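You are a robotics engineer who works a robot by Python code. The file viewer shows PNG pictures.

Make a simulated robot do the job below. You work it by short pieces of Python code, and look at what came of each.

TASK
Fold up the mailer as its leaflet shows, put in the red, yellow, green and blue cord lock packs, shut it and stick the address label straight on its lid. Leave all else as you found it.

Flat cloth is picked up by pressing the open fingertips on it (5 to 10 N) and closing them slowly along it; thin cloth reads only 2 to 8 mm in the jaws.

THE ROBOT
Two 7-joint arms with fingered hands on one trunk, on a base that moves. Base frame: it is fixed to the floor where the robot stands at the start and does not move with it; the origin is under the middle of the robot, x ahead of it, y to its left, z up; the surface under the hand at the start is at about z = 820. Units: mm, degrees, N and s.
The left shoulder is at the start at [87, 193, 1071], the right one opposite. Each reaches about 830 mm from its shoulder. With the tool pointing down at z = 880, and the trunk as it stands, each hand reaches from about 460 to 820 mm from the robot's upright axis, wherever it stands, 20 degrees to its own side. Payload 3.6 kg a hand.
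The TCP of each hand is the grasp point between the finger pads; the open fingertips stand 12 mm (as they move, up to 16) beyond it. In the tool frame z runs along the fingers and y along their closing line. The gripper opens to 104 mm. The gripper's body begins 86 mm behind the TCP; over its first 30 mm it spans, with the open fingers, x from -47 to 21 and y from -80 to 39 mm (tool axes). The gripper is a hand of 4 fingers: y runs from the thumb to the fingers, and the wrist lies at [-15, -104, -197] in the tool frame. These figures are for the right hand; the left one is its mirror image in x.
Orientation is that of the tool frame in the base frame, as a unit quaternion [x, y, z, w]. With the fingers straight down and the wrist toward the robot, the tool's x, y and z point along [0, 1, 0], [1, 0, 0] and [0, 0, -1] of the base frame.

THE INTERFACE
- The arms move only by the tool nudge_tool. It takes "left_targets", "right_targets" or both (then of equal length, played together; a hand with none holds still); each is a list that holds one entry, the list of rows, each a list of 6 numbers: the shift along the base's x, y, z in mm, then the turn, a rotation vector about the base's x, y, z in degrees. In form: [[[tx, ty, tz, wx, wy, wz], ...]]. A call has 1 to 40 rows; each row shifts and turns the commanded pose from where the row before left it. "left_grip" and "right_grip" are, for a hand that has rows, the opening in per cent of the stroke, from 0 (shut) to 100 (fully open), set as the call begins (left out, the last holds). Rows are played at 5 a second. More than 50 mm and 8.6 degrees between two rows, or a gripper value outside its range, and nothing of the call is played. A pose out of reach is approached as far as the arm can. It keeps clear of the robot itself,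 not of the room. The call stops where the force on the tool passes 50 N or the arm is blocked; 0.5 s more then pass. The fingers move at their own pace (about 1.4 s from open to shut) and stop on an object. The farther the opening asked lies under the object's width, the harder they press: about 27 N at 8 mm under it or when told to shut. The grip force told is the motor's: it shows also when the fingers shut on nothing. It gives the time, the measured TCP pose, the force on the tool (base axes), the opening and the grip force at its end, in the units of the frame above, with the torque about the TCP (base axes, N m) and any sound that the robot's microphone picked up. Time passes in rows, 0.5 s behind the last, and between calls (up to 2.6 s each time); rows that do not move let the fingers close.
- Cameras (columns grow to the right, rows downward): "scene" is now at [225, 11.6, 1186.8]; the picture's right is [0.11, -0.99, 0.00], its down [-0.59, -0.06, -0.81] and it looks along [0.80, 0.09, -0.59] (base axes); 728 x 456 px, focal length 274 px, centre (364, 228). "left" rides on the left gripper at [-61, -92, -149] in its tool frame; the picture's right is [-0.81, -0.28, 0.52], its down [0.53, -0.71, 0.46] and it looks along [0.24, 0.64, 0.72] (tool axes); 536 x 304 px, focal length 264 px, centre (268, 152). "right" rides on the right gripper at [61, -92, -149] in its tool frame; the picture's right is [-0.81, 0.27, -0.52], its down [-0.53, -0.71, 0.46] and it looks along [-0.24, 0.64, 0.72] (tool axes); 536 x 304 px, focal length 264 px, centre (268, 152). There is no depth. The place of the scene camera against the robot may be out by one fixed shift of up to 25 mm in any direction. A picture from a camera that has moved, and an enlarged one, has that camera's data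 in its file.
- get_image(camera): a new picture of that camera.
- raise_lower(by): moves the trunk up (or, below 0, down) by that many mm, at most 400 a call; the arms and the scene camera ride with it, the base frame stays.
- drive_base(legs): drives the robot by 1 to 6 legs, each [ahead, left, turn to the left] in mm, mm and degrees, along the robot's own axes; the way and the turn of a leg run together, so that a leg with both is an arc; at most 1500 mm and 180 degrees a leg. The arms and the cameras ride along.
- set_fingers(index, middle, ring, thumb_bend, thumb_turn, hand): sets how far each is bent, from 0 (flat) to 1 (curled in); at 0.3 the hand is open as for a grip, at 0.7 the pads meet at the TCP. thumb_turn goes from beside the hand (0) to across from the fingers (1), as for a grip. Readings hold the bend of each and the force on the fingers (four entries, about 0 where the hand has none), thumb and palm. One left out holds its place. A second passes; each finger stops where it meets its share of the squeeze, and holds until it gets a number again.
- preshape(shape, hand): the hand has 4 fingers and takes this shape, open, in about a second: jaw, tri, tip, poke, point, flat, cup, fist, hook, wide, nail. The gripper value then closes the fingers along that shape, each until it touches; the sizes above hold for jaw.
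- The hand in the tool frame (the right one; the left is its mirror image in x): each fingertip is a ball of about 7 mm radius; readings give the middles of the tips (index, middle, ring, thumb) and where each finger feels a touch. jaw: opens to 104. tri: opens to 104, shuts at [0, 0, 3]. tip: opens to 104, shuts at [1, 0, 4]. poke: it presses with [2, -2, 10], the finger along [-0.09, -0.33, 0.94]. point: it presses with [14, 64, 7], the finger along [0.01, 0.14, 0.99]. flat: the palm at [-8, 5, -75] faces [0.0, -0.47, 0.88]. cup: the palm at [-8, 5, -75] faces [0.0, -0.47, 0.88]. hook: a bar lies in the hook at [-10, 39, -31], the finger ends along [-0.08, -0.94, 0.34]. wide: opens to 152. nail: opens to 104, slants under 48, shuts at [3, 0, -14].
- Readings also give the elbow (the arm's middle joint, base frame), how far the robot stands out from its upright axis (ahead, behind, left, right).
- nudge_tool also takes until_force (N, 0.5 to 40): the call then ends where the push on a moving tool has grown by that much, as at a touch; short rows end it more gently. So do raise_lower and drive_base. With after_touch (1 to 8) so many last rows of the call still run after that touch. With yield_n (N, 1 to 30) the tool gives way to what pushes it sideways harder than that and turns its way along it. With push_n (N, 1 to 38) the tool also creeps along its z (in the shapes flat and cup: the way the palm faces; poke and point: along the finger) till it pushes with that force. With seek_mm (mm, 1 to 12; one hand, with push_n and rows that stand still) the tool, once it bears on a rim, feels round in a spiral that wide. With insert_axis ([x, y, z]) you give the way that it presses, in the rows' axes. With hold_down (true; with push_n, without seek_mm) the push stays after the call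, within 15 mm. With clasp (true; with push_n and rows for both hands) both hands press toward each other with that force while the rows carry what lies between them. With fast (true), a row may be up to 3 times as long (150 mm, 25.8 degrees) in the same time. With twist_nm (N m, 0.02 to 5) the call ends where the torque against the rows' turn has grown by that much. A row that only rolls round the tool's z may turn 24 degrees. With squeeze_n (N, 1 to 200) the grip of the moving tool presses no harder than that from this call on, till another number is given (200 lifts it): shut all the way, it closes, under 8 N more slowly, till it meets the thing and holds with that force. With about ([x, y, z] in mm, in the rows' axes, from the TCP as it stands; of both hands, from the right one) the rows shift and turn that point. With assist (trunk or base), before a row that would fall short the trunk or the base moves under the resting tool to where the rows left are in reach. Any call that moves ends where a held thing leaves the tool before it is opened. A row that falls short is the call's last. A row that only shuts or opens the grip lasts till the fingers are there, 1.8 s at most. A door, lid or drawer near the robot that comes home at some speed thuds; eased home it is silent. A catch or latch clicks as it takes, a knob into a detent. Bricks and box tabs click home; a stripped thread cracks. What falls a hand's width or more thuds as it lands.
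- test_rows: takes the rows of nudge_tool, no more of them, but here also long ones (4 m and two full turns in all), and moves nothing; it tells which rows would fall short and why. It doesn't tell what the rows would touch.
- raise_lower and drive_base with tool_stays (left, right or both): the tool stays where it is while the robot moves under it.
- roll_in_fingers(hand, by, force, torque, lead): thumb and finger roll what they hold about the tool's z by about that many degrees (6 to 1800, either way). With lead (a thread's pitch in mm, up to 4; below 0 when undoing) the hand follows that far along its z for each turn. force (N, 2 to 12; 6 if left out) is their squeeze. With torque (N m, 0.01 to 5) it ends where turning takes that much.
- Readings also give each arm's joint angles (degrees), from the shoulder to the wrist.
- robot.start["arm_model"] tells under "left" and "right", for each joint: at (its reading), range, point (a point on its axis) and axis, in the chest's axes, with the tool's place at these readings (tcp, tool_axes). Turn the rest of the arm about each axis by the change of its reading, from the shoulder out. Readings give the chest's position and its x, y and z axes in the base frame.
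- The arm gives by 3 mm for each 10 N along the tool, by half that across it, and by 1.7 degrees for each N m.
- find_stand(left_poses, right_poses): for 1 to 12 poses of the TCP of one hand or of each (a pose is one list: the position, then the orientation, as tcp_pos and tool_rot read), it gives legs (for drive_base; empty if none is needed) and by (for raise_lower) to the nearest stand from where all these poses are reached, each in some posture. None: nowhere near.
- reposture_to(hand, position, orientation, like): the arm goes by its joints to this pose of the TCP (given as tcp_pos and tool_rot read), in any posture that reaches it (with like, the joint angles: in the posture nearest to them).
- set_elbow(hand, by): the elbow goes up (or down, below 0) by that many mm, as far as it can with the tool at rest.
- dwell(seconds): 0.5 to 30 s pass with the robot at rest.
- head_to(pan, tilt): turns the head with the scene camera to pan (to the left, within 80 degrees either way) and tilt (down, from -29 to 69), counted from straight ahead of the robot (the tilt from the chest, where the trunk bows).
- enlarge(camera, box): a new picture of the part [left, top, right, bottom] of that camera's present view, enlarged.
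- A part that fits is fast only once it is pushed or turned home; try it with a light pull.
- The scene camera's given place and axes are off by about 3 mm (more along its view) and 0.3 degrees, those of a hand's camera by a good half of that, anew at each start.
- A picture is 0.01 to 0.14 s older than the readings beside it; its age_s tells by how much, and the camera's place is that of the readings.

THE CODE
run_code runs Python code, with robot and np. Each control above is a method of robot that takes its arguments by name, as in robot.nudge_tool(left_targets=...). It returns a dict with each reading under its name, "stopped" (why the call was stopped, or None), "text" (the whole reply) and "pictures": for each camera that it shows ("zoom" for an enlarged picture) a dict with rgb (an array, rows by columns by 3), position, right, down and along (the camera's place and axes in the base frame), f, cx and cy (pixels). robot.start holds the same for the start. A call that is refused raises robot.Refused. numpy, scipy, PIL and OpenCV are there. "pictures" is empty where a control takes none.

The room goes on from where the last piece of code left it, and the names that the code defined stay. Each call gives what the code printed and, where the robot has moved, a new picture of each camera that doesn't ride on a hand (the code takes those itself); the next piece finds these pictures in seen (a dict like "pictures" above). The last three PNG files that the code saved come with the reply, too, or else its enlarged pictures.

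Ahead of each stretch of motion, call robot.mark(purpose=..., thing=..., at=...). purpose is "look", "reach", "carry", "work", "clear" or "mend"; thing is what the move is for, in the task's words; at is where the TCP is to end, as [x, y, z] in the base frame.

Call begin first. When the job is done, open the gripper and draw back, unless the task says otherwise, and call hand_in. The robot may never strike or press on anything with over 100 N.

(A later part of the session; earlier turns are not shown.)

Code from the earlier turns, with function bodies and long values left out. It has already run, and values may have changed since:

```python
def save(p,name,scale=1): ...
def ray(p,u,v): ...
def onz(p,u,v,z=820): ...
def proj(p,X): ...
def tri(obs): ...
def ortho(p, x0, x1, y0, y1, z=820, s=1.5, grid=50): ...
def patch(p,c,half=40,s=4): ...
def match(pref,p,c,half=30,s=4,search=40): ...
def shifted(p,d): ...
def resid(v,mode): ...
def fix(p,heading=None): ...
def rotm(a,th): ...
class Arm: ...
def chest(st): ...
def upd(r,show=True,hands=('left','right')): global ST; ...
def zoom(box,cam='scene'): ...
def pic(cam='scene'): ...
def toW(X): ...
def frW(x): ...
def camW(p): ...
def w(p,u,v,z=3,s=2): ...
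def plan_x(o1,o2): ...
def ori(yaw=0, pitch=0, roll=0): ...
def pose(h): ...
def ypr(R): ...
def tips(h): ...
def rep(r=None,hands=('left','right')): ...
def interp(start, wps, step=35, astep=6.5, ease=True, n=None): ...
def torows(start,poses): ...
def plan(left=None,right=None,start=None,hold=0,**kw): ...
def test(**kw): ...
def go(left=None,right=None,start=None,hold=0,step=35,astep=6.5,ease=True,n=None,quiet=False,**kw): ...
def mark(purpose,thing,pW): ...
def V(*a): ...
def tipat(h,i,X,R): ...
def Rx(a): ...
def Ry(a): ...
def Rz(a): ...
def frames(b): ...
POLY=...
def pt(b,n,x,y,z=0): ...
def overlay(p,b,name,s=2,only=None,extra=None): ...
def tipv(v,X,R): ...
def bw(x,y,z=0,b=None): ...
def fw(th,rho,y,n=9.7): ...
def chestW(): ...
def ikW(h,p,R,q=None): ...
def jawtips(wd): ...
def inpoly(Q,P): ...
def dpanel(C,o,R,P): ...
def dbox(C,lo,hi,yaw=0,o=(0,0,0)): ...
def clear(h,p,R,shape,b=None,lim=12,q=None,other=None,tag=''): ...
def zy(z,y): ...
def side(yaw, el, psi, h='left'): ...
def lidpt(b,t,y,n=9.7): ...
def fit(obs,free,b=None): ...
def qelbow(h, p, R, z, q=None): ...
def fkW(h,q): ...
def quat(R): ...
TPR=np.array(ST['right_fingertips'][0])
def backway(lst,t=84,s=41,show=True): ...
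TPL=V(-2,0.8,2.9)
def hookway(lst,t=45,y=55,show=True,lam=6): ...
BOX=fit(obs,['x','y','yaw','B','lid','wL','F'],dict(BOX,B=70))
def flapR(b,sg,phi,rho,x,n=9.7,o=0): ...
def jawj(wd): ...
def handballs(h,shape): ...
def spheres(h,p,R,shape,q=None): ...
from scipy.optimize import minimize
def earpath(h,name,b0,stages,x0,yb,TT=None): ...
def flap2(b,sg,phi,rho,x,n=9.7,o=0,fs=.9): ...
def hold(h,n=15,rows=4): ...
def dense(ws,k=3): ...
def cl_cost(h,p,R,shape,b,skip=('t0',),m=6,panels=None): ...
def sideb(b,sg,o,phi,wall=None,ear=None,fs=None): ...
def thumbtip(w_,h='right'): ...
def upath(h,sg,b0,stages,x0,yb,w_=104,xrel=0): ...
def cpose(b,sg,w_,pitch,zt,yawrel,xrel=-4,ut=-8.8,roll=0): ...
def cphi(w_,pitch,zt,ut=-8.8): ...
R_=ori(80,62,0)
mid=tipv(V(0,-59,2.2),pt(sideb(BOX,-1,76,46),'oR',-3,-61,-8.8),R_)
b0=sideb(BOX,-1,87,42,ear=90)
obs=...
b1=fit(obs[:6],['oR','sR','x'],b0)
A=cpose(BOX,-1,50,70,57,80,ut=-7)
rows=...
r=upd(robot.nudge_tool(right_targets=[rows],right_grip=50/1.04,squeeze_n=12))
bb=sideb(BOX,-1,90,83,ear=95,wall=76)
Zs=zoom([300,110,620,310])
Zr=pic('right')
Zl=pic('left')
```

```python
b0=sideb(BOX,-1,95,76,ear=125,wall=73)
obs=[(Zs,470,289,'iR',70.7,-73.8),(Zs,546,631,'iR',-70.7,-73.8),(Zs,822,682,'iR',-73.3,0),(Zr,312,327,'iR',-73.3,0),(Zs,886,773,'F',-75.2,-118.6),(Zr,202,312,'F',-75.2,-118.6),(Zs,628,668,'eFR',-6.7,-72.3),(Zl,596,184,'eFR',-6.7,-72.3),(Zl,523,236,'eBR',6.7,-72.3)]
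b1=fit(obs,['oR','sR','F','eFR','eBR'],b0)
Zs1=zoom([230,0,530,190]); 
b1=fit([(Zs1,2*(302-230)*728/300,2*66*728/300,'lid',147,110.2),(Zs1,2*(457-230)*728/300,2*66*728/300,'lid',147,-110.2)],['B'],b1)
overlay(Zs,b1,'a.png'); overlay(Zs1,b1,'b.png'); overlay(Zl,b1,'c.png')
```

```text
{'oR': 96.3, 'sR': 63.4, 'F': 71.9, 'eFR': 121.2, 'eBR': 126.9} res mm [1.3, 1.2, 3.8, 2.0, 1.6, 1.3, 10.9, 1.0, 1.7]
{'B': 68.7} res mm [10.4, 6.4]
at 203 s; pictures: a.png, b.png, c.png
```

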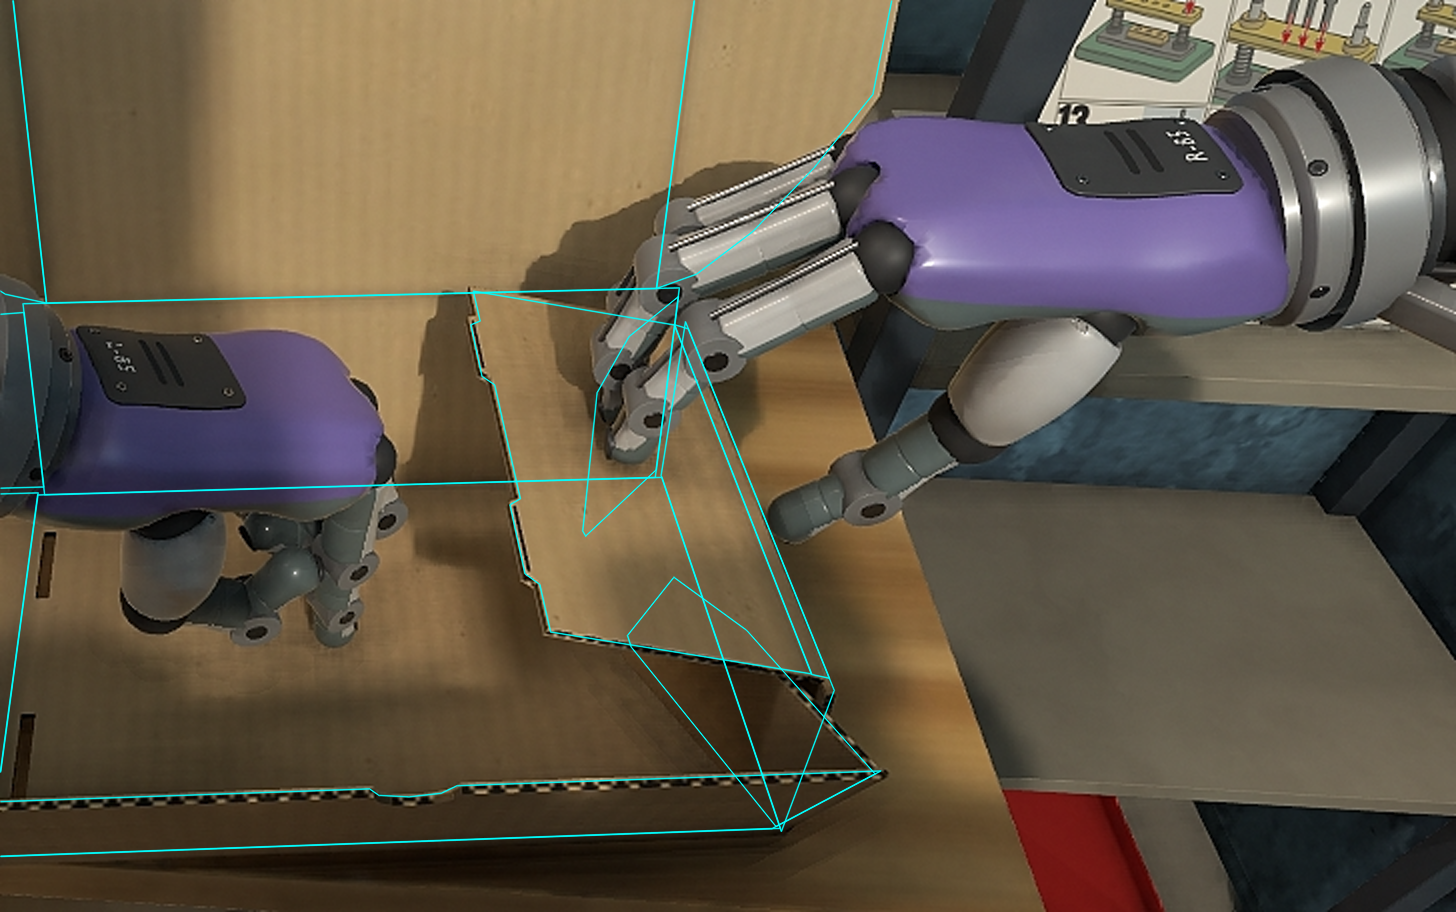

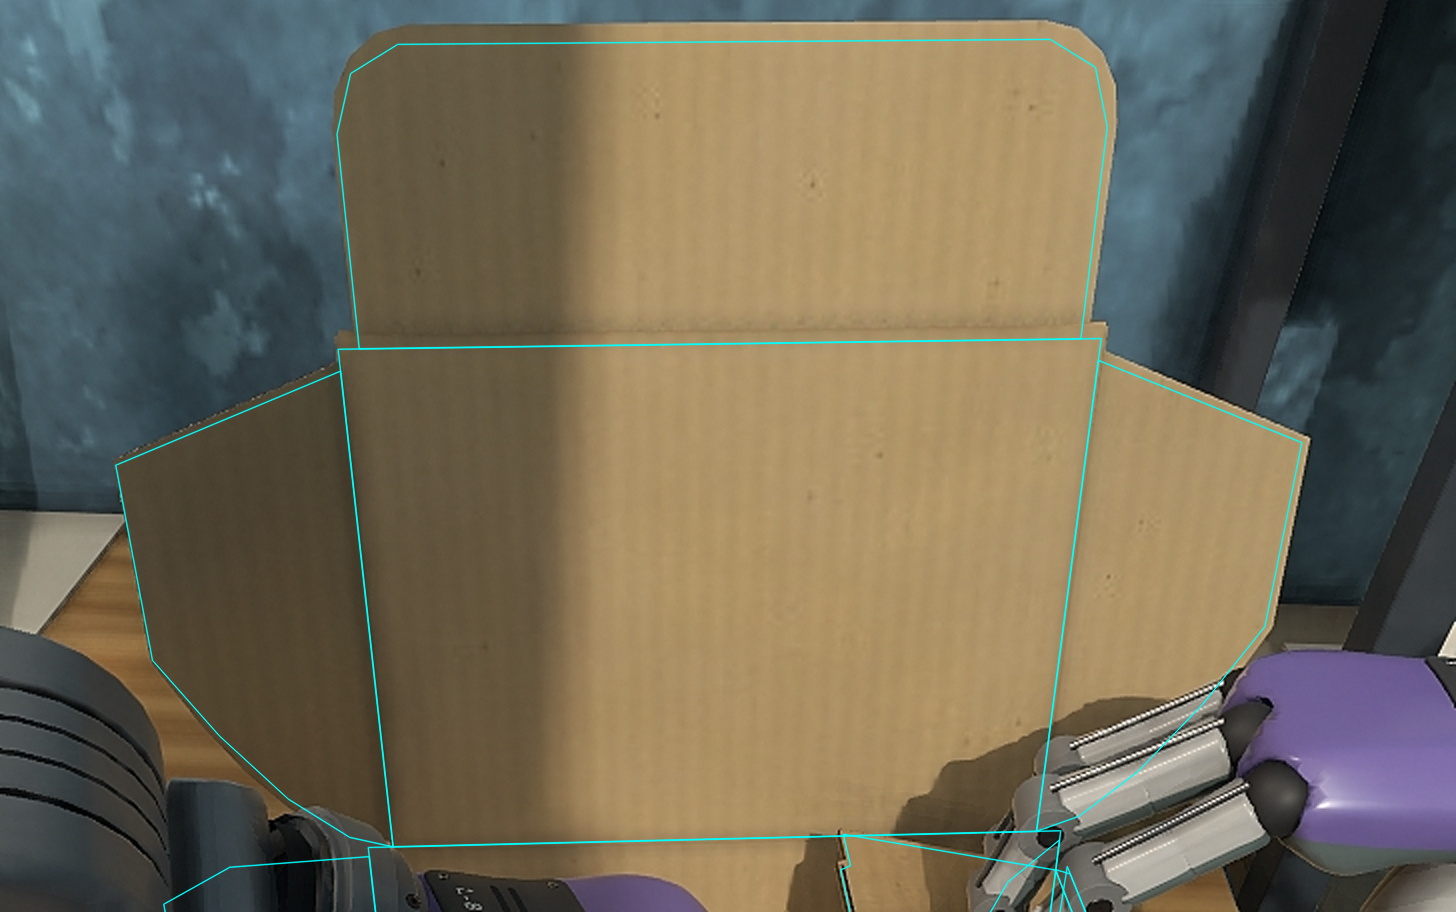

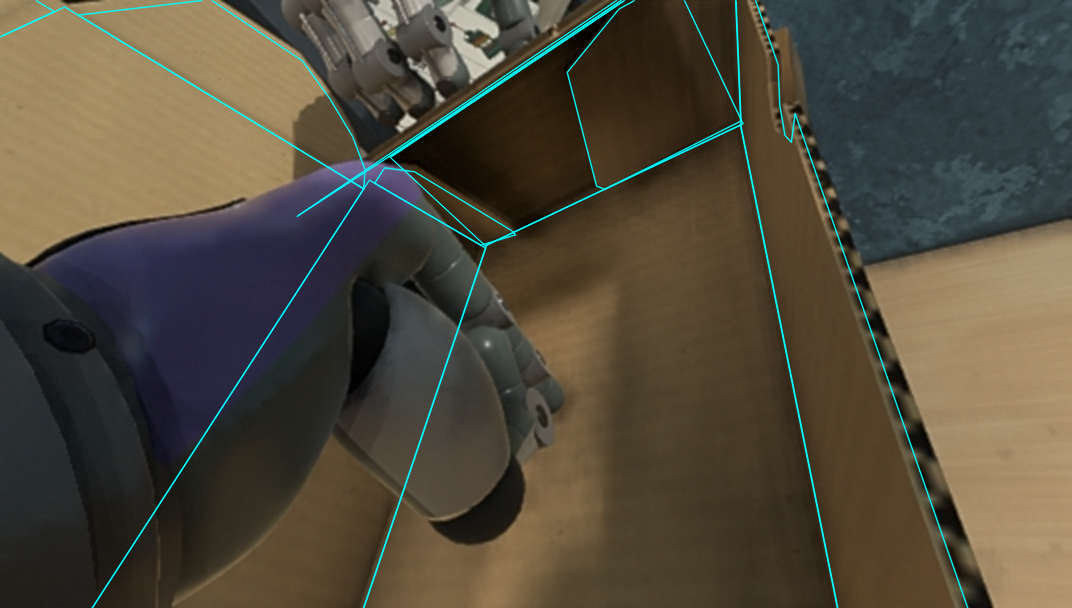

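```python
b1=fit([(Zs1,336,333,'lid',147,110.2),(Zs1,1106,323,'lid',147,-110.2),(Zs1,1309,438,'wR',119,-65.5),(Zs1,1273,628,'wR',66,-65.5),(Zs1,420,25,'tuck',69,83),(Zs1,1040,20,'tuck',69,-83),(Zl,203,2,'wR',119,-65.5)][:6],['B','lid'],b1)
print(POLY['tuck'],POLY['lid']); print(pt(b1,'tuck',69,30))
BOX.update({k:b1[k] for k in('B','lid','F','eFR','eBR','oR','sR','iR')})
pR,RR=pose('right')
for B_,l_ in((72,3),(90,6),(93,10)):
    bb=dict(BOX,B=B_,lid=l_,oR=91,sR=70,eBR=95); clear('right',pR+V(0,-6,1),RR,50,bb,lim=20,tag=str((B_,l_))); print(pt(bb,'tuck',57,40,-9))
```

```text
{'B': 71.7, 'lid': -0.6} res mm [5.2, 5.2, 1.9, 0.8, 6.5, 5.3]
[(0, -104.2), (50, -104.2), (63, -99), (69, -86), (69, 86), (63, 99), (50, 104.2), (0, 104.2)] [(0, -110.2), (147, -110.2), (147, 110.2), (0, 110.2)]
[ 66.9  12.6 277.1]
(72, 3) r p [-99, -130, 84] q [64, 43, -11, 103, 111, -82, -52]  t0/iR:0 t1/iR:1 t3/oR:3 t2/iR:5 t3/sR:10 t3/iR:16 f0/iR:18 th/oR:19 f1/iR:19
[ 57.8  22.4 267.6]
(90, 6) r p [-99, -130, 84] q [64, 43, -11, 103, 111, -82, -52]  t0/iR:0 t1/iR:1 t3/oR:3 t2/iR:5 t3/sR:10 t3/eBR:13 t3/iR:16 f0/iR:18 th/oR:19 f1/iR:19
[-39.3  19.5 280.4]
(93, 10) r p [-99, -130, 84] q [64, 43, -11, 103, 111, -82, -52]  t0/iR:0 t1/iR:1 t3/oR:3 t2/iR:5 palm/wR:7 t3/sR:10 t3/eBR:14 f2/wR:14 f2/lid:16 t3/iR:16 palm/lid:18 f0/iR:18 th/oR:19 f1/iR:19
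[-68.   18.6 277.2]
at 203 s; pictures: none, as the robot has not moved
```

```python
def pokepath(h,targets,x0,bounds,m=7,shape='poke',TT=None,skip=('t0',),wx=.004):
    TT=(TPR if h=='right' else TPL) if TT is None else TT; out=[]; x=np.array(x0,float)
    for X,b in targets:
        xp=x.copy(); mk=lambda v: tipv(TT,X,ori(*v))
        f=lambda v: cl_cost(h,*mk(v),shape,b,skip=skip,m=m)+.01*((v-xp)**2).sum()+wx*((v-np.array(x0))**2).sum()
        x=minimize(f,x,method='L-BFGS-B',bounds=bounds,options=dict(eps=.3,maxfun=400)).x
        out.append((mk(x),b,x.copy(),X))
    return out
def show(h,P,shape='poke',lim=16,other=None,q=None):
    for (p,R),b,x,X in P: q=clear(h,p,R,shape,b,lim=lim,q=q,other=other,tag=str(np.round(x))+str(np.round(X)))
BOX.update(B=72,lid=1)
tg=[]
for B_,l_ in((72,1),(78,5),(85,6),(91,6)):
    bb=dict(BOX,B=B_,lid=l_); tg.append((pt(bb,'tuck',56,45,-9),bb))
LP=pokepath('left',tg,[-62,12,0],[(-85,-45),(0,30),(-20,20)],m=12)
othR=spheres('right',*pose('right'),50)
show('left',LP,other=othR,lim=25)
tg=[]
for F_ in (72,80,90):
    bb=dict(BOX,F=F_,B=85); tg.append((pt(bb,'F',-62,-25,-8.8),bb))
LF=pokepath('left',tg,[-62,15,0],[(-85,-45),(0,30),(-20,20)],m=10)
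show('left',LF,other=othR,lim=25)
```

```text
[-45.   0. -19.][ 64.  28. 264.] l p [66, 30, 266] q [142, 19, -85, 50, 119, -75, -4]  t0/tuck:-1 f0/tuck:2 th/tuck:4 t3/tuck:12 f1/tuck:21 t1/tuck:23
[-45.   0. -20.][ 22.  26. 275.] l p [24, 29, 277] q [144, 26, -85, 66, 119, -73, 5]  t0/tuck:-1 th/tuck:4 f0/tuck:4 t3/tuck:13 f1/tuck:24
[-45.   0. -20.][-15.  25. 279.] l p [-14, 28, 281] q [146, 32, -85, 78, 119, -71, 12]  t0/tuck:-1 th/tuck:5 f0/tuck:6 t3/tuck:14
[-45.   0. -17.][-44.  24. 279.] l p [-43, 27, 281] q [148, 35, -86, 87, 117, -69, 18]  t0/tuck:-1 th/tuck:6 f0/tuck:7 t3/tuck:15
[-70.  30.  20.][-205.  -50.   58.] l p [-205, -48, 60] q [102, 45, -87, 142, 23, -40, 33] IKERR 23 t0/F:-1 f0/F:2 th/F:11 f1/F:14 t3/F:17 t1/F:19 f2/iR:22 f2/F:23
[-72.  30.  20.][-197.  -50.   61.] l p [-197, -48, 64] q [104, 46, -87, 142, 25, -38, 31] IKERR 15 t0/F:-1 f0/F:4 th/F:12 f1/F:15 t3/F:18 f2/iR:18 t1/F:20 f1/iR:21 f2/F:24
[-72.  30.  20.][-186.  -50.   63.] l p [-186, -48, 66] q [104, 46, -87, 142, 25, -39, 32] IKERR 8 t0/F:-1 f0/F:6 f1/iR:12 th/F:14 f1/F:16 f2/iR:17 t1/F:21 t3/F:21 f0/iR:22
at 203 s; pictures: none, as the robot has not moved
```

```python
tg=[]
for F_ in (72,80,90):
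    bb=dict(BOX,F=F_,B=85); tg.append((pt(bb,'F',-63,-10,-8.8),bb))
LF=pokepath('left',tg,[-86,28,8],[(-95,-82),(15,35),(-10,10)],m=8)
show('left',LF,other=othR,lim=25)
Rh=LP[0][0][1]
LW=[(V(-103,5,75),ori(-66,14,-2)),(V(-65,25,215),ori(-56,8,-9)),(V(5,32,305),ori(-48,2,-16)),(V(70,32,308),Rh),(V(88,31,290),Rh),(V(82,30,267),Rh)]
q=None
for a in dense([pose('left')]+LW,2): q=clear('left',*a,'poke',BOX,lim=25,q=q,other=othR)
test(left=LW+[l[0] for l in LP])
```

```text
[-82.  15.  10.][-206.  -35.   59.] l p [-205, -34, 61] q [120, 44, -92, 139, 58, -41, 21]  t0/F:-1 f0/F:-1 th/F:4 f2/iR:12 t3/F:13 f1/F:14 f1/iR:18 t1/F:21
[-82.  15.  10.][-198.  -35.   62.] l p [-196, -34, 65] q [121, 44, -92, 138, 61, -40, 19]  t0/F:-1 f0/F:1 th/F:6 f1/iR:11 f2/iR:12 t3/F:14 f1/F:15 t1/F:22
[-82.  20.  10.][-187.  -35.   64.] l p [-185, -33, 67] q [120, 47, -93, 136, 61, -34, 15]  t0/F:-1 f0/F:4 th/F:7 f1/iR:8 t3/F:15 f1/F:16 f2/iR:17 t1/F:23 f0/iR:24
 l p [-102, 0, 43] q [120, 47, -94, 121, 74, -35, 14]  
 l p [-103, 5, 75] q [124, 48, -92, 121, 80, -38, 14]  
 l p [-84, 15, 145] q [133, 46, -88, 115, 95, -47, 13]  
 l p [-65, 25, 215] q [140, 43, -84, 106, 105, -57, 13]  
 l p [-30, 28, 260] q [143, 37, -82, 90, 112, -65, 10]  
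 l p [5, 32, 305] q [147, 28, -82, 70, 117, -74, 6]  
 l p [38, 32, 306] q [146, 22, -82, 57, 118, -78, 0]  
 l p [70, 32, 308] q [146, 13, -82, 36, 119, -83, -8]  t0/tuck:21
 l p [79, 32, 299] q [145, 11, -82, 32, 119, -83, -11]  t0/tuck:17
 l p [88, 31, 290] q [144, 8, -82, 26, 119, -84, -15]  t0/tuck:19
 l p [85, 30, 278] q [143, 12, -82, 34, 118, -81, -11]  t0/tuck:14 th/tuck:19 f0/tuck:24
 l p [82, 30, 267] q [142, 14, -83, 40, 118, -79, -9]  th/tuck:7 t0/tuck:14 t3/tuck:18 f0/tuck:18
every row is in reach
left fingertips at the last pose, as now bent (base frame): [[384.0, -561.0, 1090.0], [401.0, -541.0, 1135.0], [413.0, -528.0, 1138.0], [388.0, -551.0, 1134.0]]
at 203 s; pictures: scene
```

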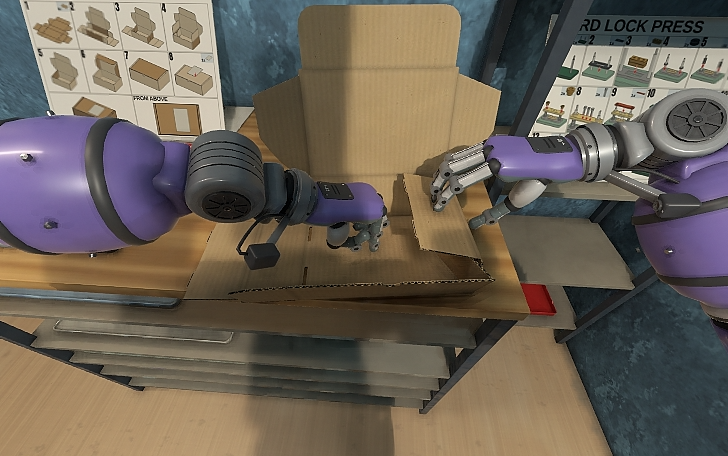

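```python
mark('mend','mailer right side wall',pR+V(0,-6,0))
r=go(right=[(pR+V(0,-6,0.5),RR)],n=2)
def held(h,d=9.5):
    p,R=pose(h); return {h:(p+R[:,2]*d,R)}
mark('reach','mailer back wall',LW[-1][0])
r=go(left=LW,start=held('left'),step=38,astep=7)
rep(None,['right'])
Zs=zoom([230,0,590,230]); overlay(Zs,BOX,'a.png',extra=tips('left'))
Zl=pic('left'); overlay(Zl,BOX,'c.png',extra=tips('left'))
```

```text
t 203.6 stopped: None {'left_still pressing with': 15, 'left_touch': [[-4.2, 6.8, 11.1], None, None, None], 'right_touch': [[10.2, 32.6, 11.8], [-5.9, 31.8, 12.1], None, None], "right joints allow a turn about the tool's z of": [200.0, -140.0]}
  right p [ -97.9 -128.2   83. ] ypr [85.4 31.3 -0. ] F [0.5 1.2 8.3] w 50.0 ff [1.2, 6.6, 0.0, 0.0, 0.0, 0.0] q [64, 43, -11, 103, 111, -82, -52]
     tips [[-101.2, -98.6, 95.8], [-85.9, -98.8, 97.0], [-68.1, -102.7, 100.7], [-99.7, -155.6, 62.3]]
t 206.9 stopped: None {'right_touch': [None, [-7.2, 33.3, 13.4], None, None], "left joints allow a turn about the tool's z of": [10.0, -80.0]}
  left p [ 81.5  30.6 269.9] ypr [-44.9  -0.6 -19. ] F [ 0.6 -0.7  0. ] w 0.0 ff [0.1, 0.1, 0.0, 0.0, 0.1, 0.0] q [141, 14, -79, 39, 115, -80, -9]
     tips [[80.4, 28.5, 267.8], [95.6, 50.4, 311.4], [105.8, 64.4, 314.3], [84.9, 38.0, 310.6]]
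  right p [ -97.7 -130.4   81.6] ypr [85.5 30.9  0.2] F [-0. -1.  3.] w 50.3 ff [0.0, 3.1, 0.0, 0.0, 0.1, 0.1] q [64, 43, -11, 103, 110, -83, -53]
     tips [[-101.2, -100.6, 94.7], [-84.4, -100.2, 94.3], [-67.9, -104.8, 99.0], [-99.6, -157.9, 61.1]]
at 207 s; pictures: scene, a.png, c.png
```

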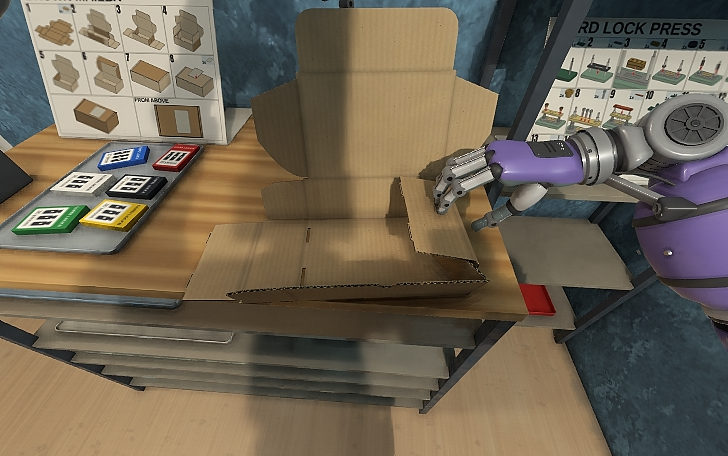

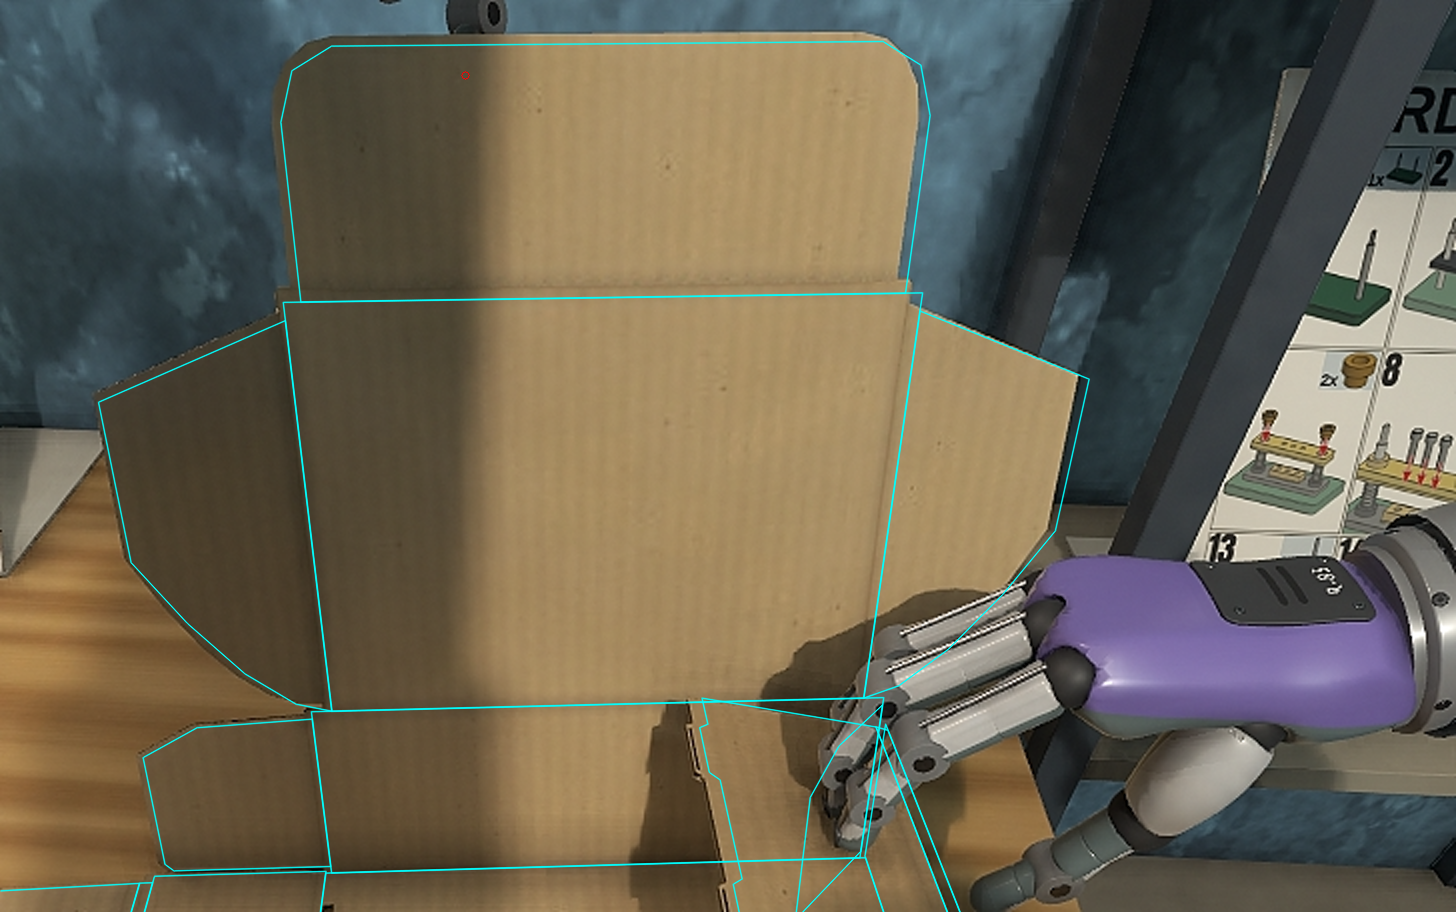

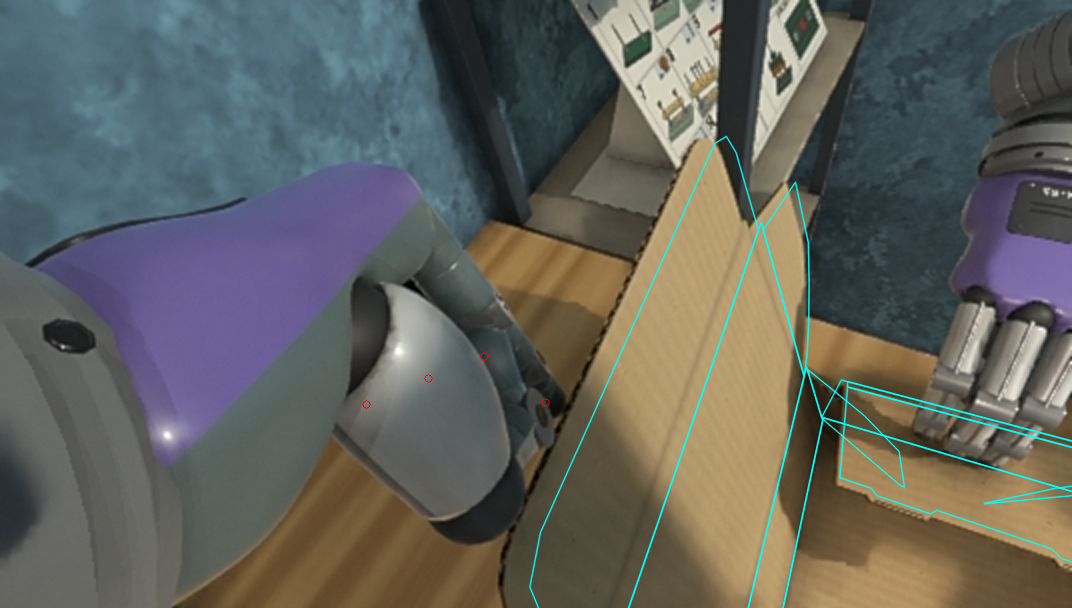

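```python
Zs=zoom([180,130,560,368]); overlay(Zs,BOX,'a.png',extra=tips('right'))
Zr=pic('right'); overlay(Zr,BOX,'b.png',extra=tips('right'))
```

```text
at 207 s; pictures: a.png, b.png
```

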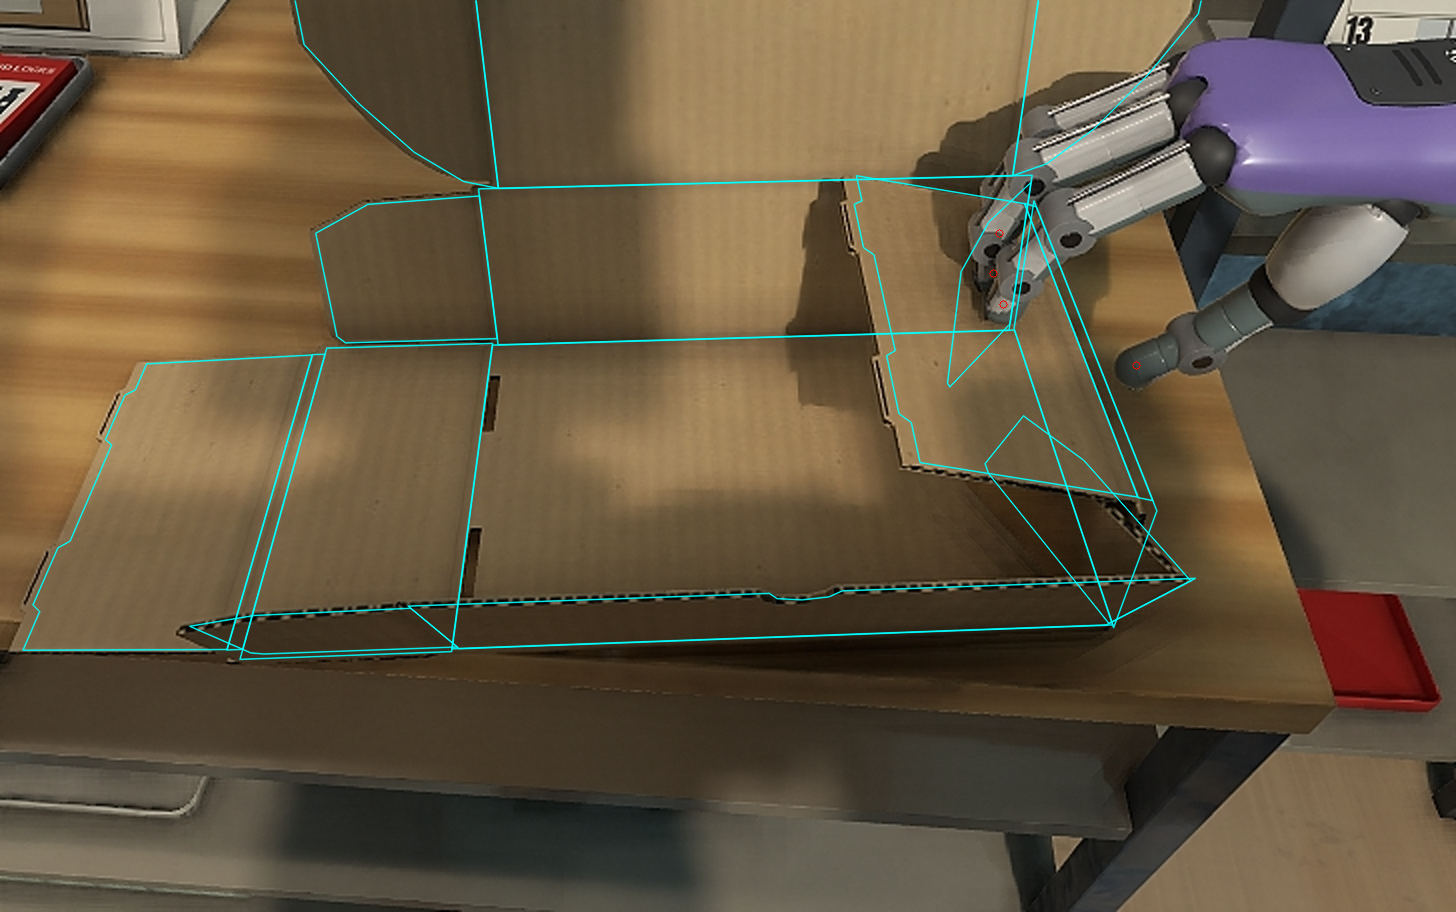

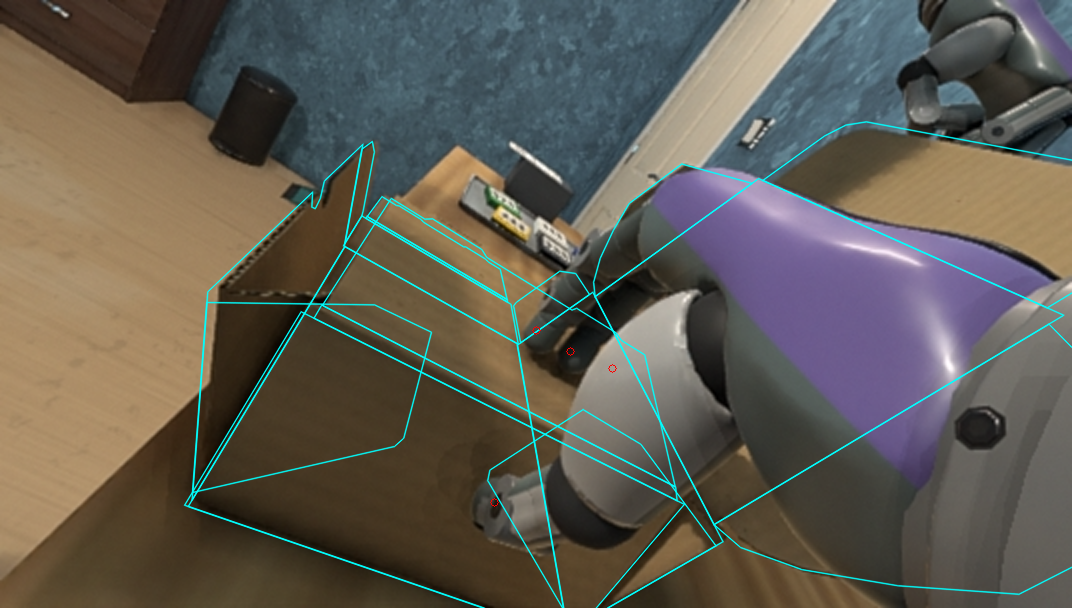

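```python
BOX.update(y=-19.5,yaw=2.0,oR=97)
mark('work','mailer back wall',LP[-1][0][0])
r=go(left=[(p+V(0,2,1),R) for (p,R),*_ in LP],step=13,astep=5); rep(None,['right'])
bb=dict(BOX,B=90,lid=6,eBR=95)
Zs=zoom([180,130,560,368]); overlay(Zs,bb,'a.png',extra=tips('right'))
Zr=pic('right'); overlay(Zr,bb,'b.png',extra=tips('right'))
Zl=pic('left'); overlay(Zl,bb,'c.png',extra=tips('left'))
```

```text
t 210.1 stopped: None {'left_touch': [[-6.3, -2.8, 6.2], None, None, None], 'right_touch': [None, [-6.8, 31.6, 12.2], None, None], "left joints allow a turn about the tool's z of": [80.0, -130.0]}
  left p [-44.4  30.8 280.2] ypr [-44.7   0.3 -17.5] F [-0.1  0.4 -0.2] w 0.0 ff [0.4, 0.1, 0.0, 0.1, 0.0, 0.0] q [143, 36, -79, 89, 112, -72, 20]
     tips [[-45.4, 28.7, 278.1], [-31.7, 50.4, 322.3], [-21.7, 64.4, 325.6], [-42.3, 37.9, 321.0]]
  right p [ -96.4 -130.2   80.6] ypr [85.5 30.9  0.2] F [-0.9 -2.9  4.3] w 49.6 ff [0.1, 5.2, 0.0, 0.0, 0.0, 0.1] q [64, 43, -11, 103, 110, -82, -53]
     tips [[-99.7, -101.0, 94.1], [-83.0, -101.7, 94.1], [-66.7, -104.6, 98.0], [-98.3, -157.7, 60.1]]
at 210 s; pictures: scene, a.png, b.png, c.png
```

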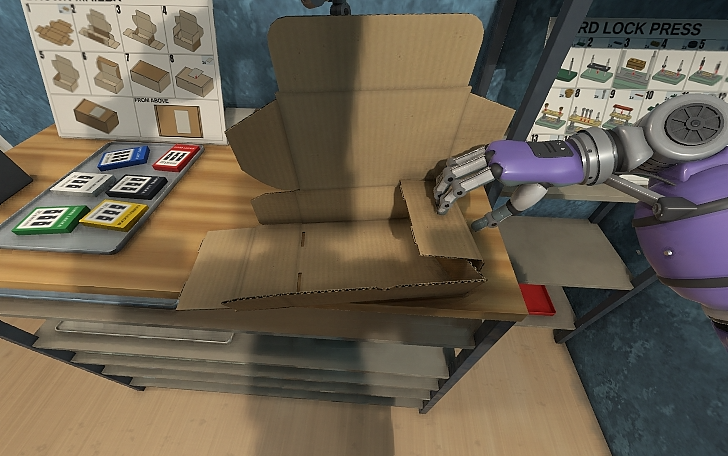

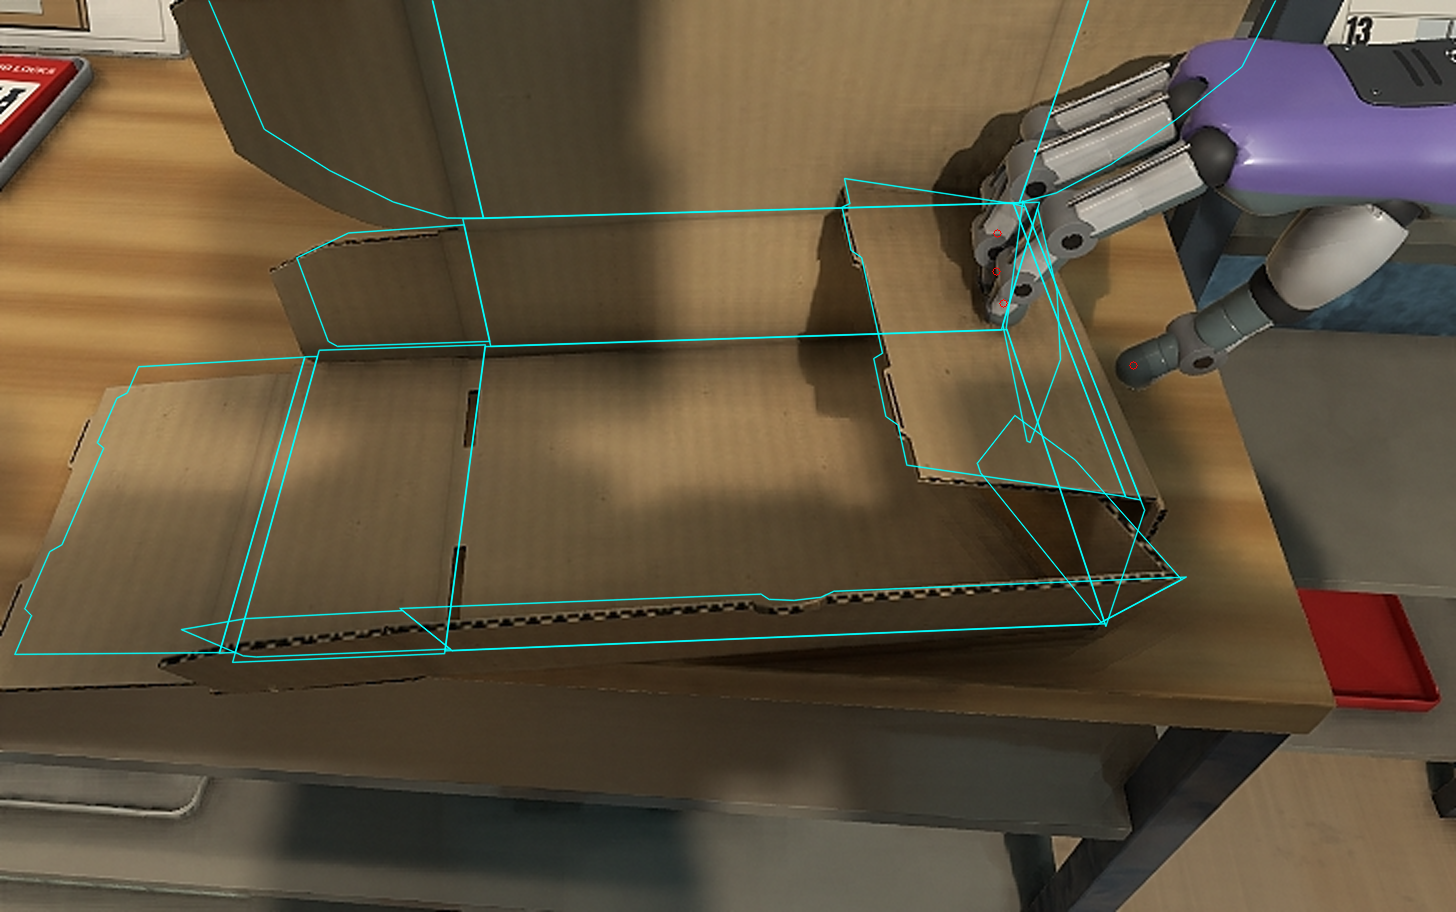

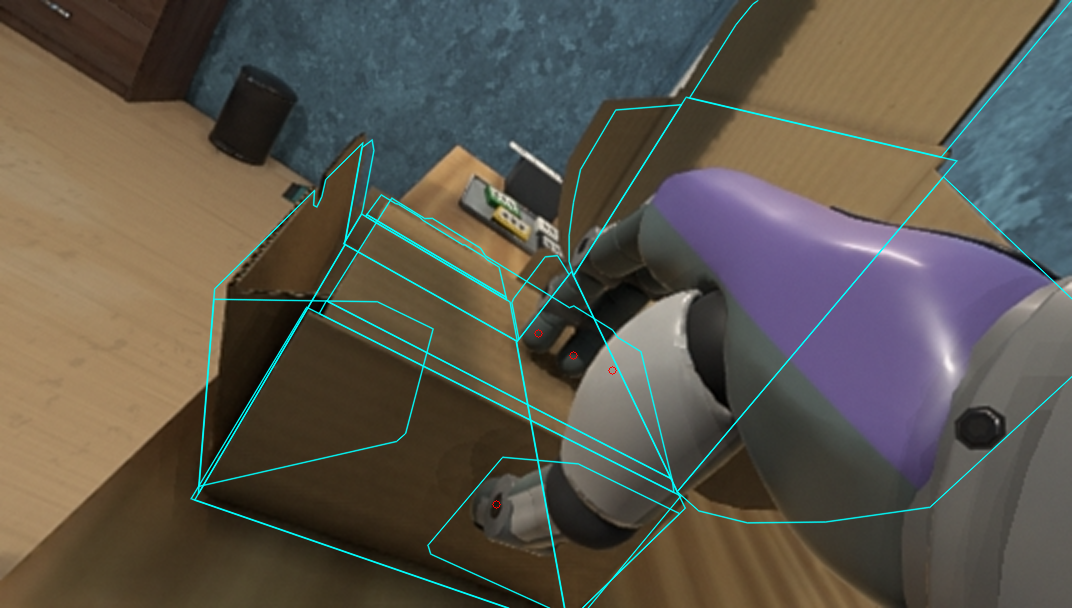

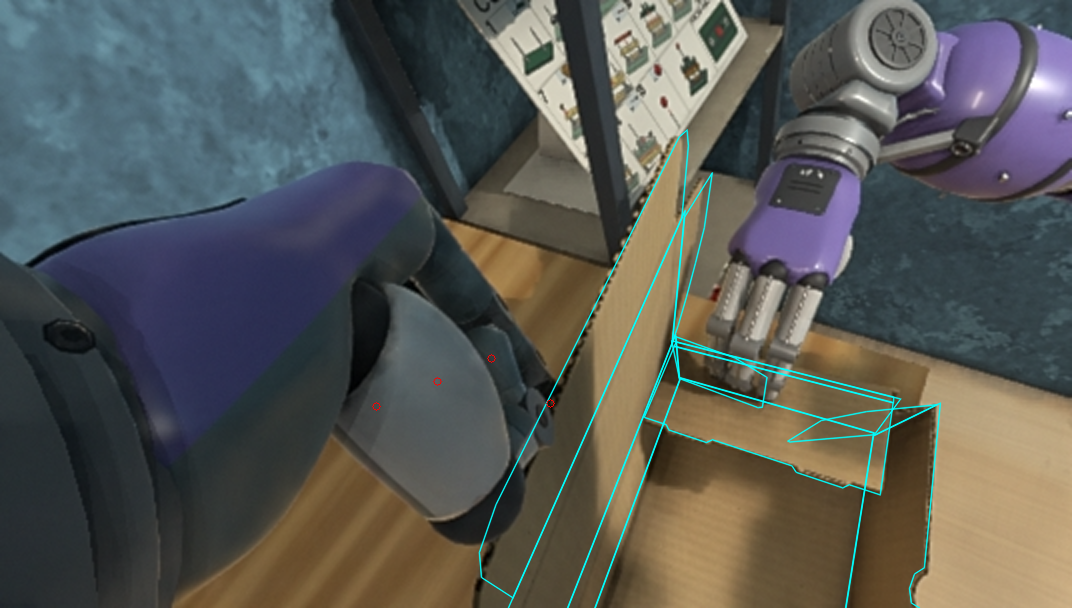

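```python
obs=[(Zs,474,390.5,'base',56,114.8),(Zs,469,446.5,'base',24.7,114.8),(Zs,460,546,'base',-24.7,114.8),(Zs,105,388,'iL',70.7,73.8),(Zs,271,269,'eBL',57,72),(Zs,160,663,'eFL',-57,72),(Zs,1178,576,'F',-75.2,-118.6),
(Zs,848,185,'iR',70.7,-73.8),(Zs,919,479,'iR',-70.7,-73.8),(Zs,1163,514,'oR',-77.4,-75.8),(Zr,228,287,'F',-75.2,-118.6),(Zr,311,311,'oR',-77.4,-75.8),(Zs,234,152,'wL',66,65.5),(Zs,174,5,'wL',119,65.5),(Zr,940,150,'lid',147,-110.2),(Zl,927,368,'oR',-77.4,-75.8),(Zl,884,490,'iR',-70.7,-73.8),(Zl,935,408,'F',-75.2,-118.6),(Zs,212,692,'oL',-77.4,75.8)]
b1=fit(obs,['x','y','yaw','B','lid','oR','sR','F','wL'],dict(bb))
Zq=zoom([420,170,520,300]); overlay(Zq,b1,'a.png')
overlay(Zl,b1,'c.png')
save(robot.enlarge(camera='left',box=[300,140,500,290])['pictures']['zoom'],'b.png',2)
```

```text
{'x': -106.0, 'y': -12.7, 'yaw': 3.8, 'B': 88.4, 'lid': 7.1, 'oR': 89.1, 'sR': 73.8, 'F': 72.8, 'wL': 21.1} res mm [0.7, 0.6, 0.5, 2.0, 1.5, 2.4, 2.0, 1.6, 1.5, 2.2, 1.0, 2.9, 1.7, 1.8, 4.4, 28.0, 0.5, 2.2, 1.2]
at 210 s; pictures: a.png, c.png, b.png
```

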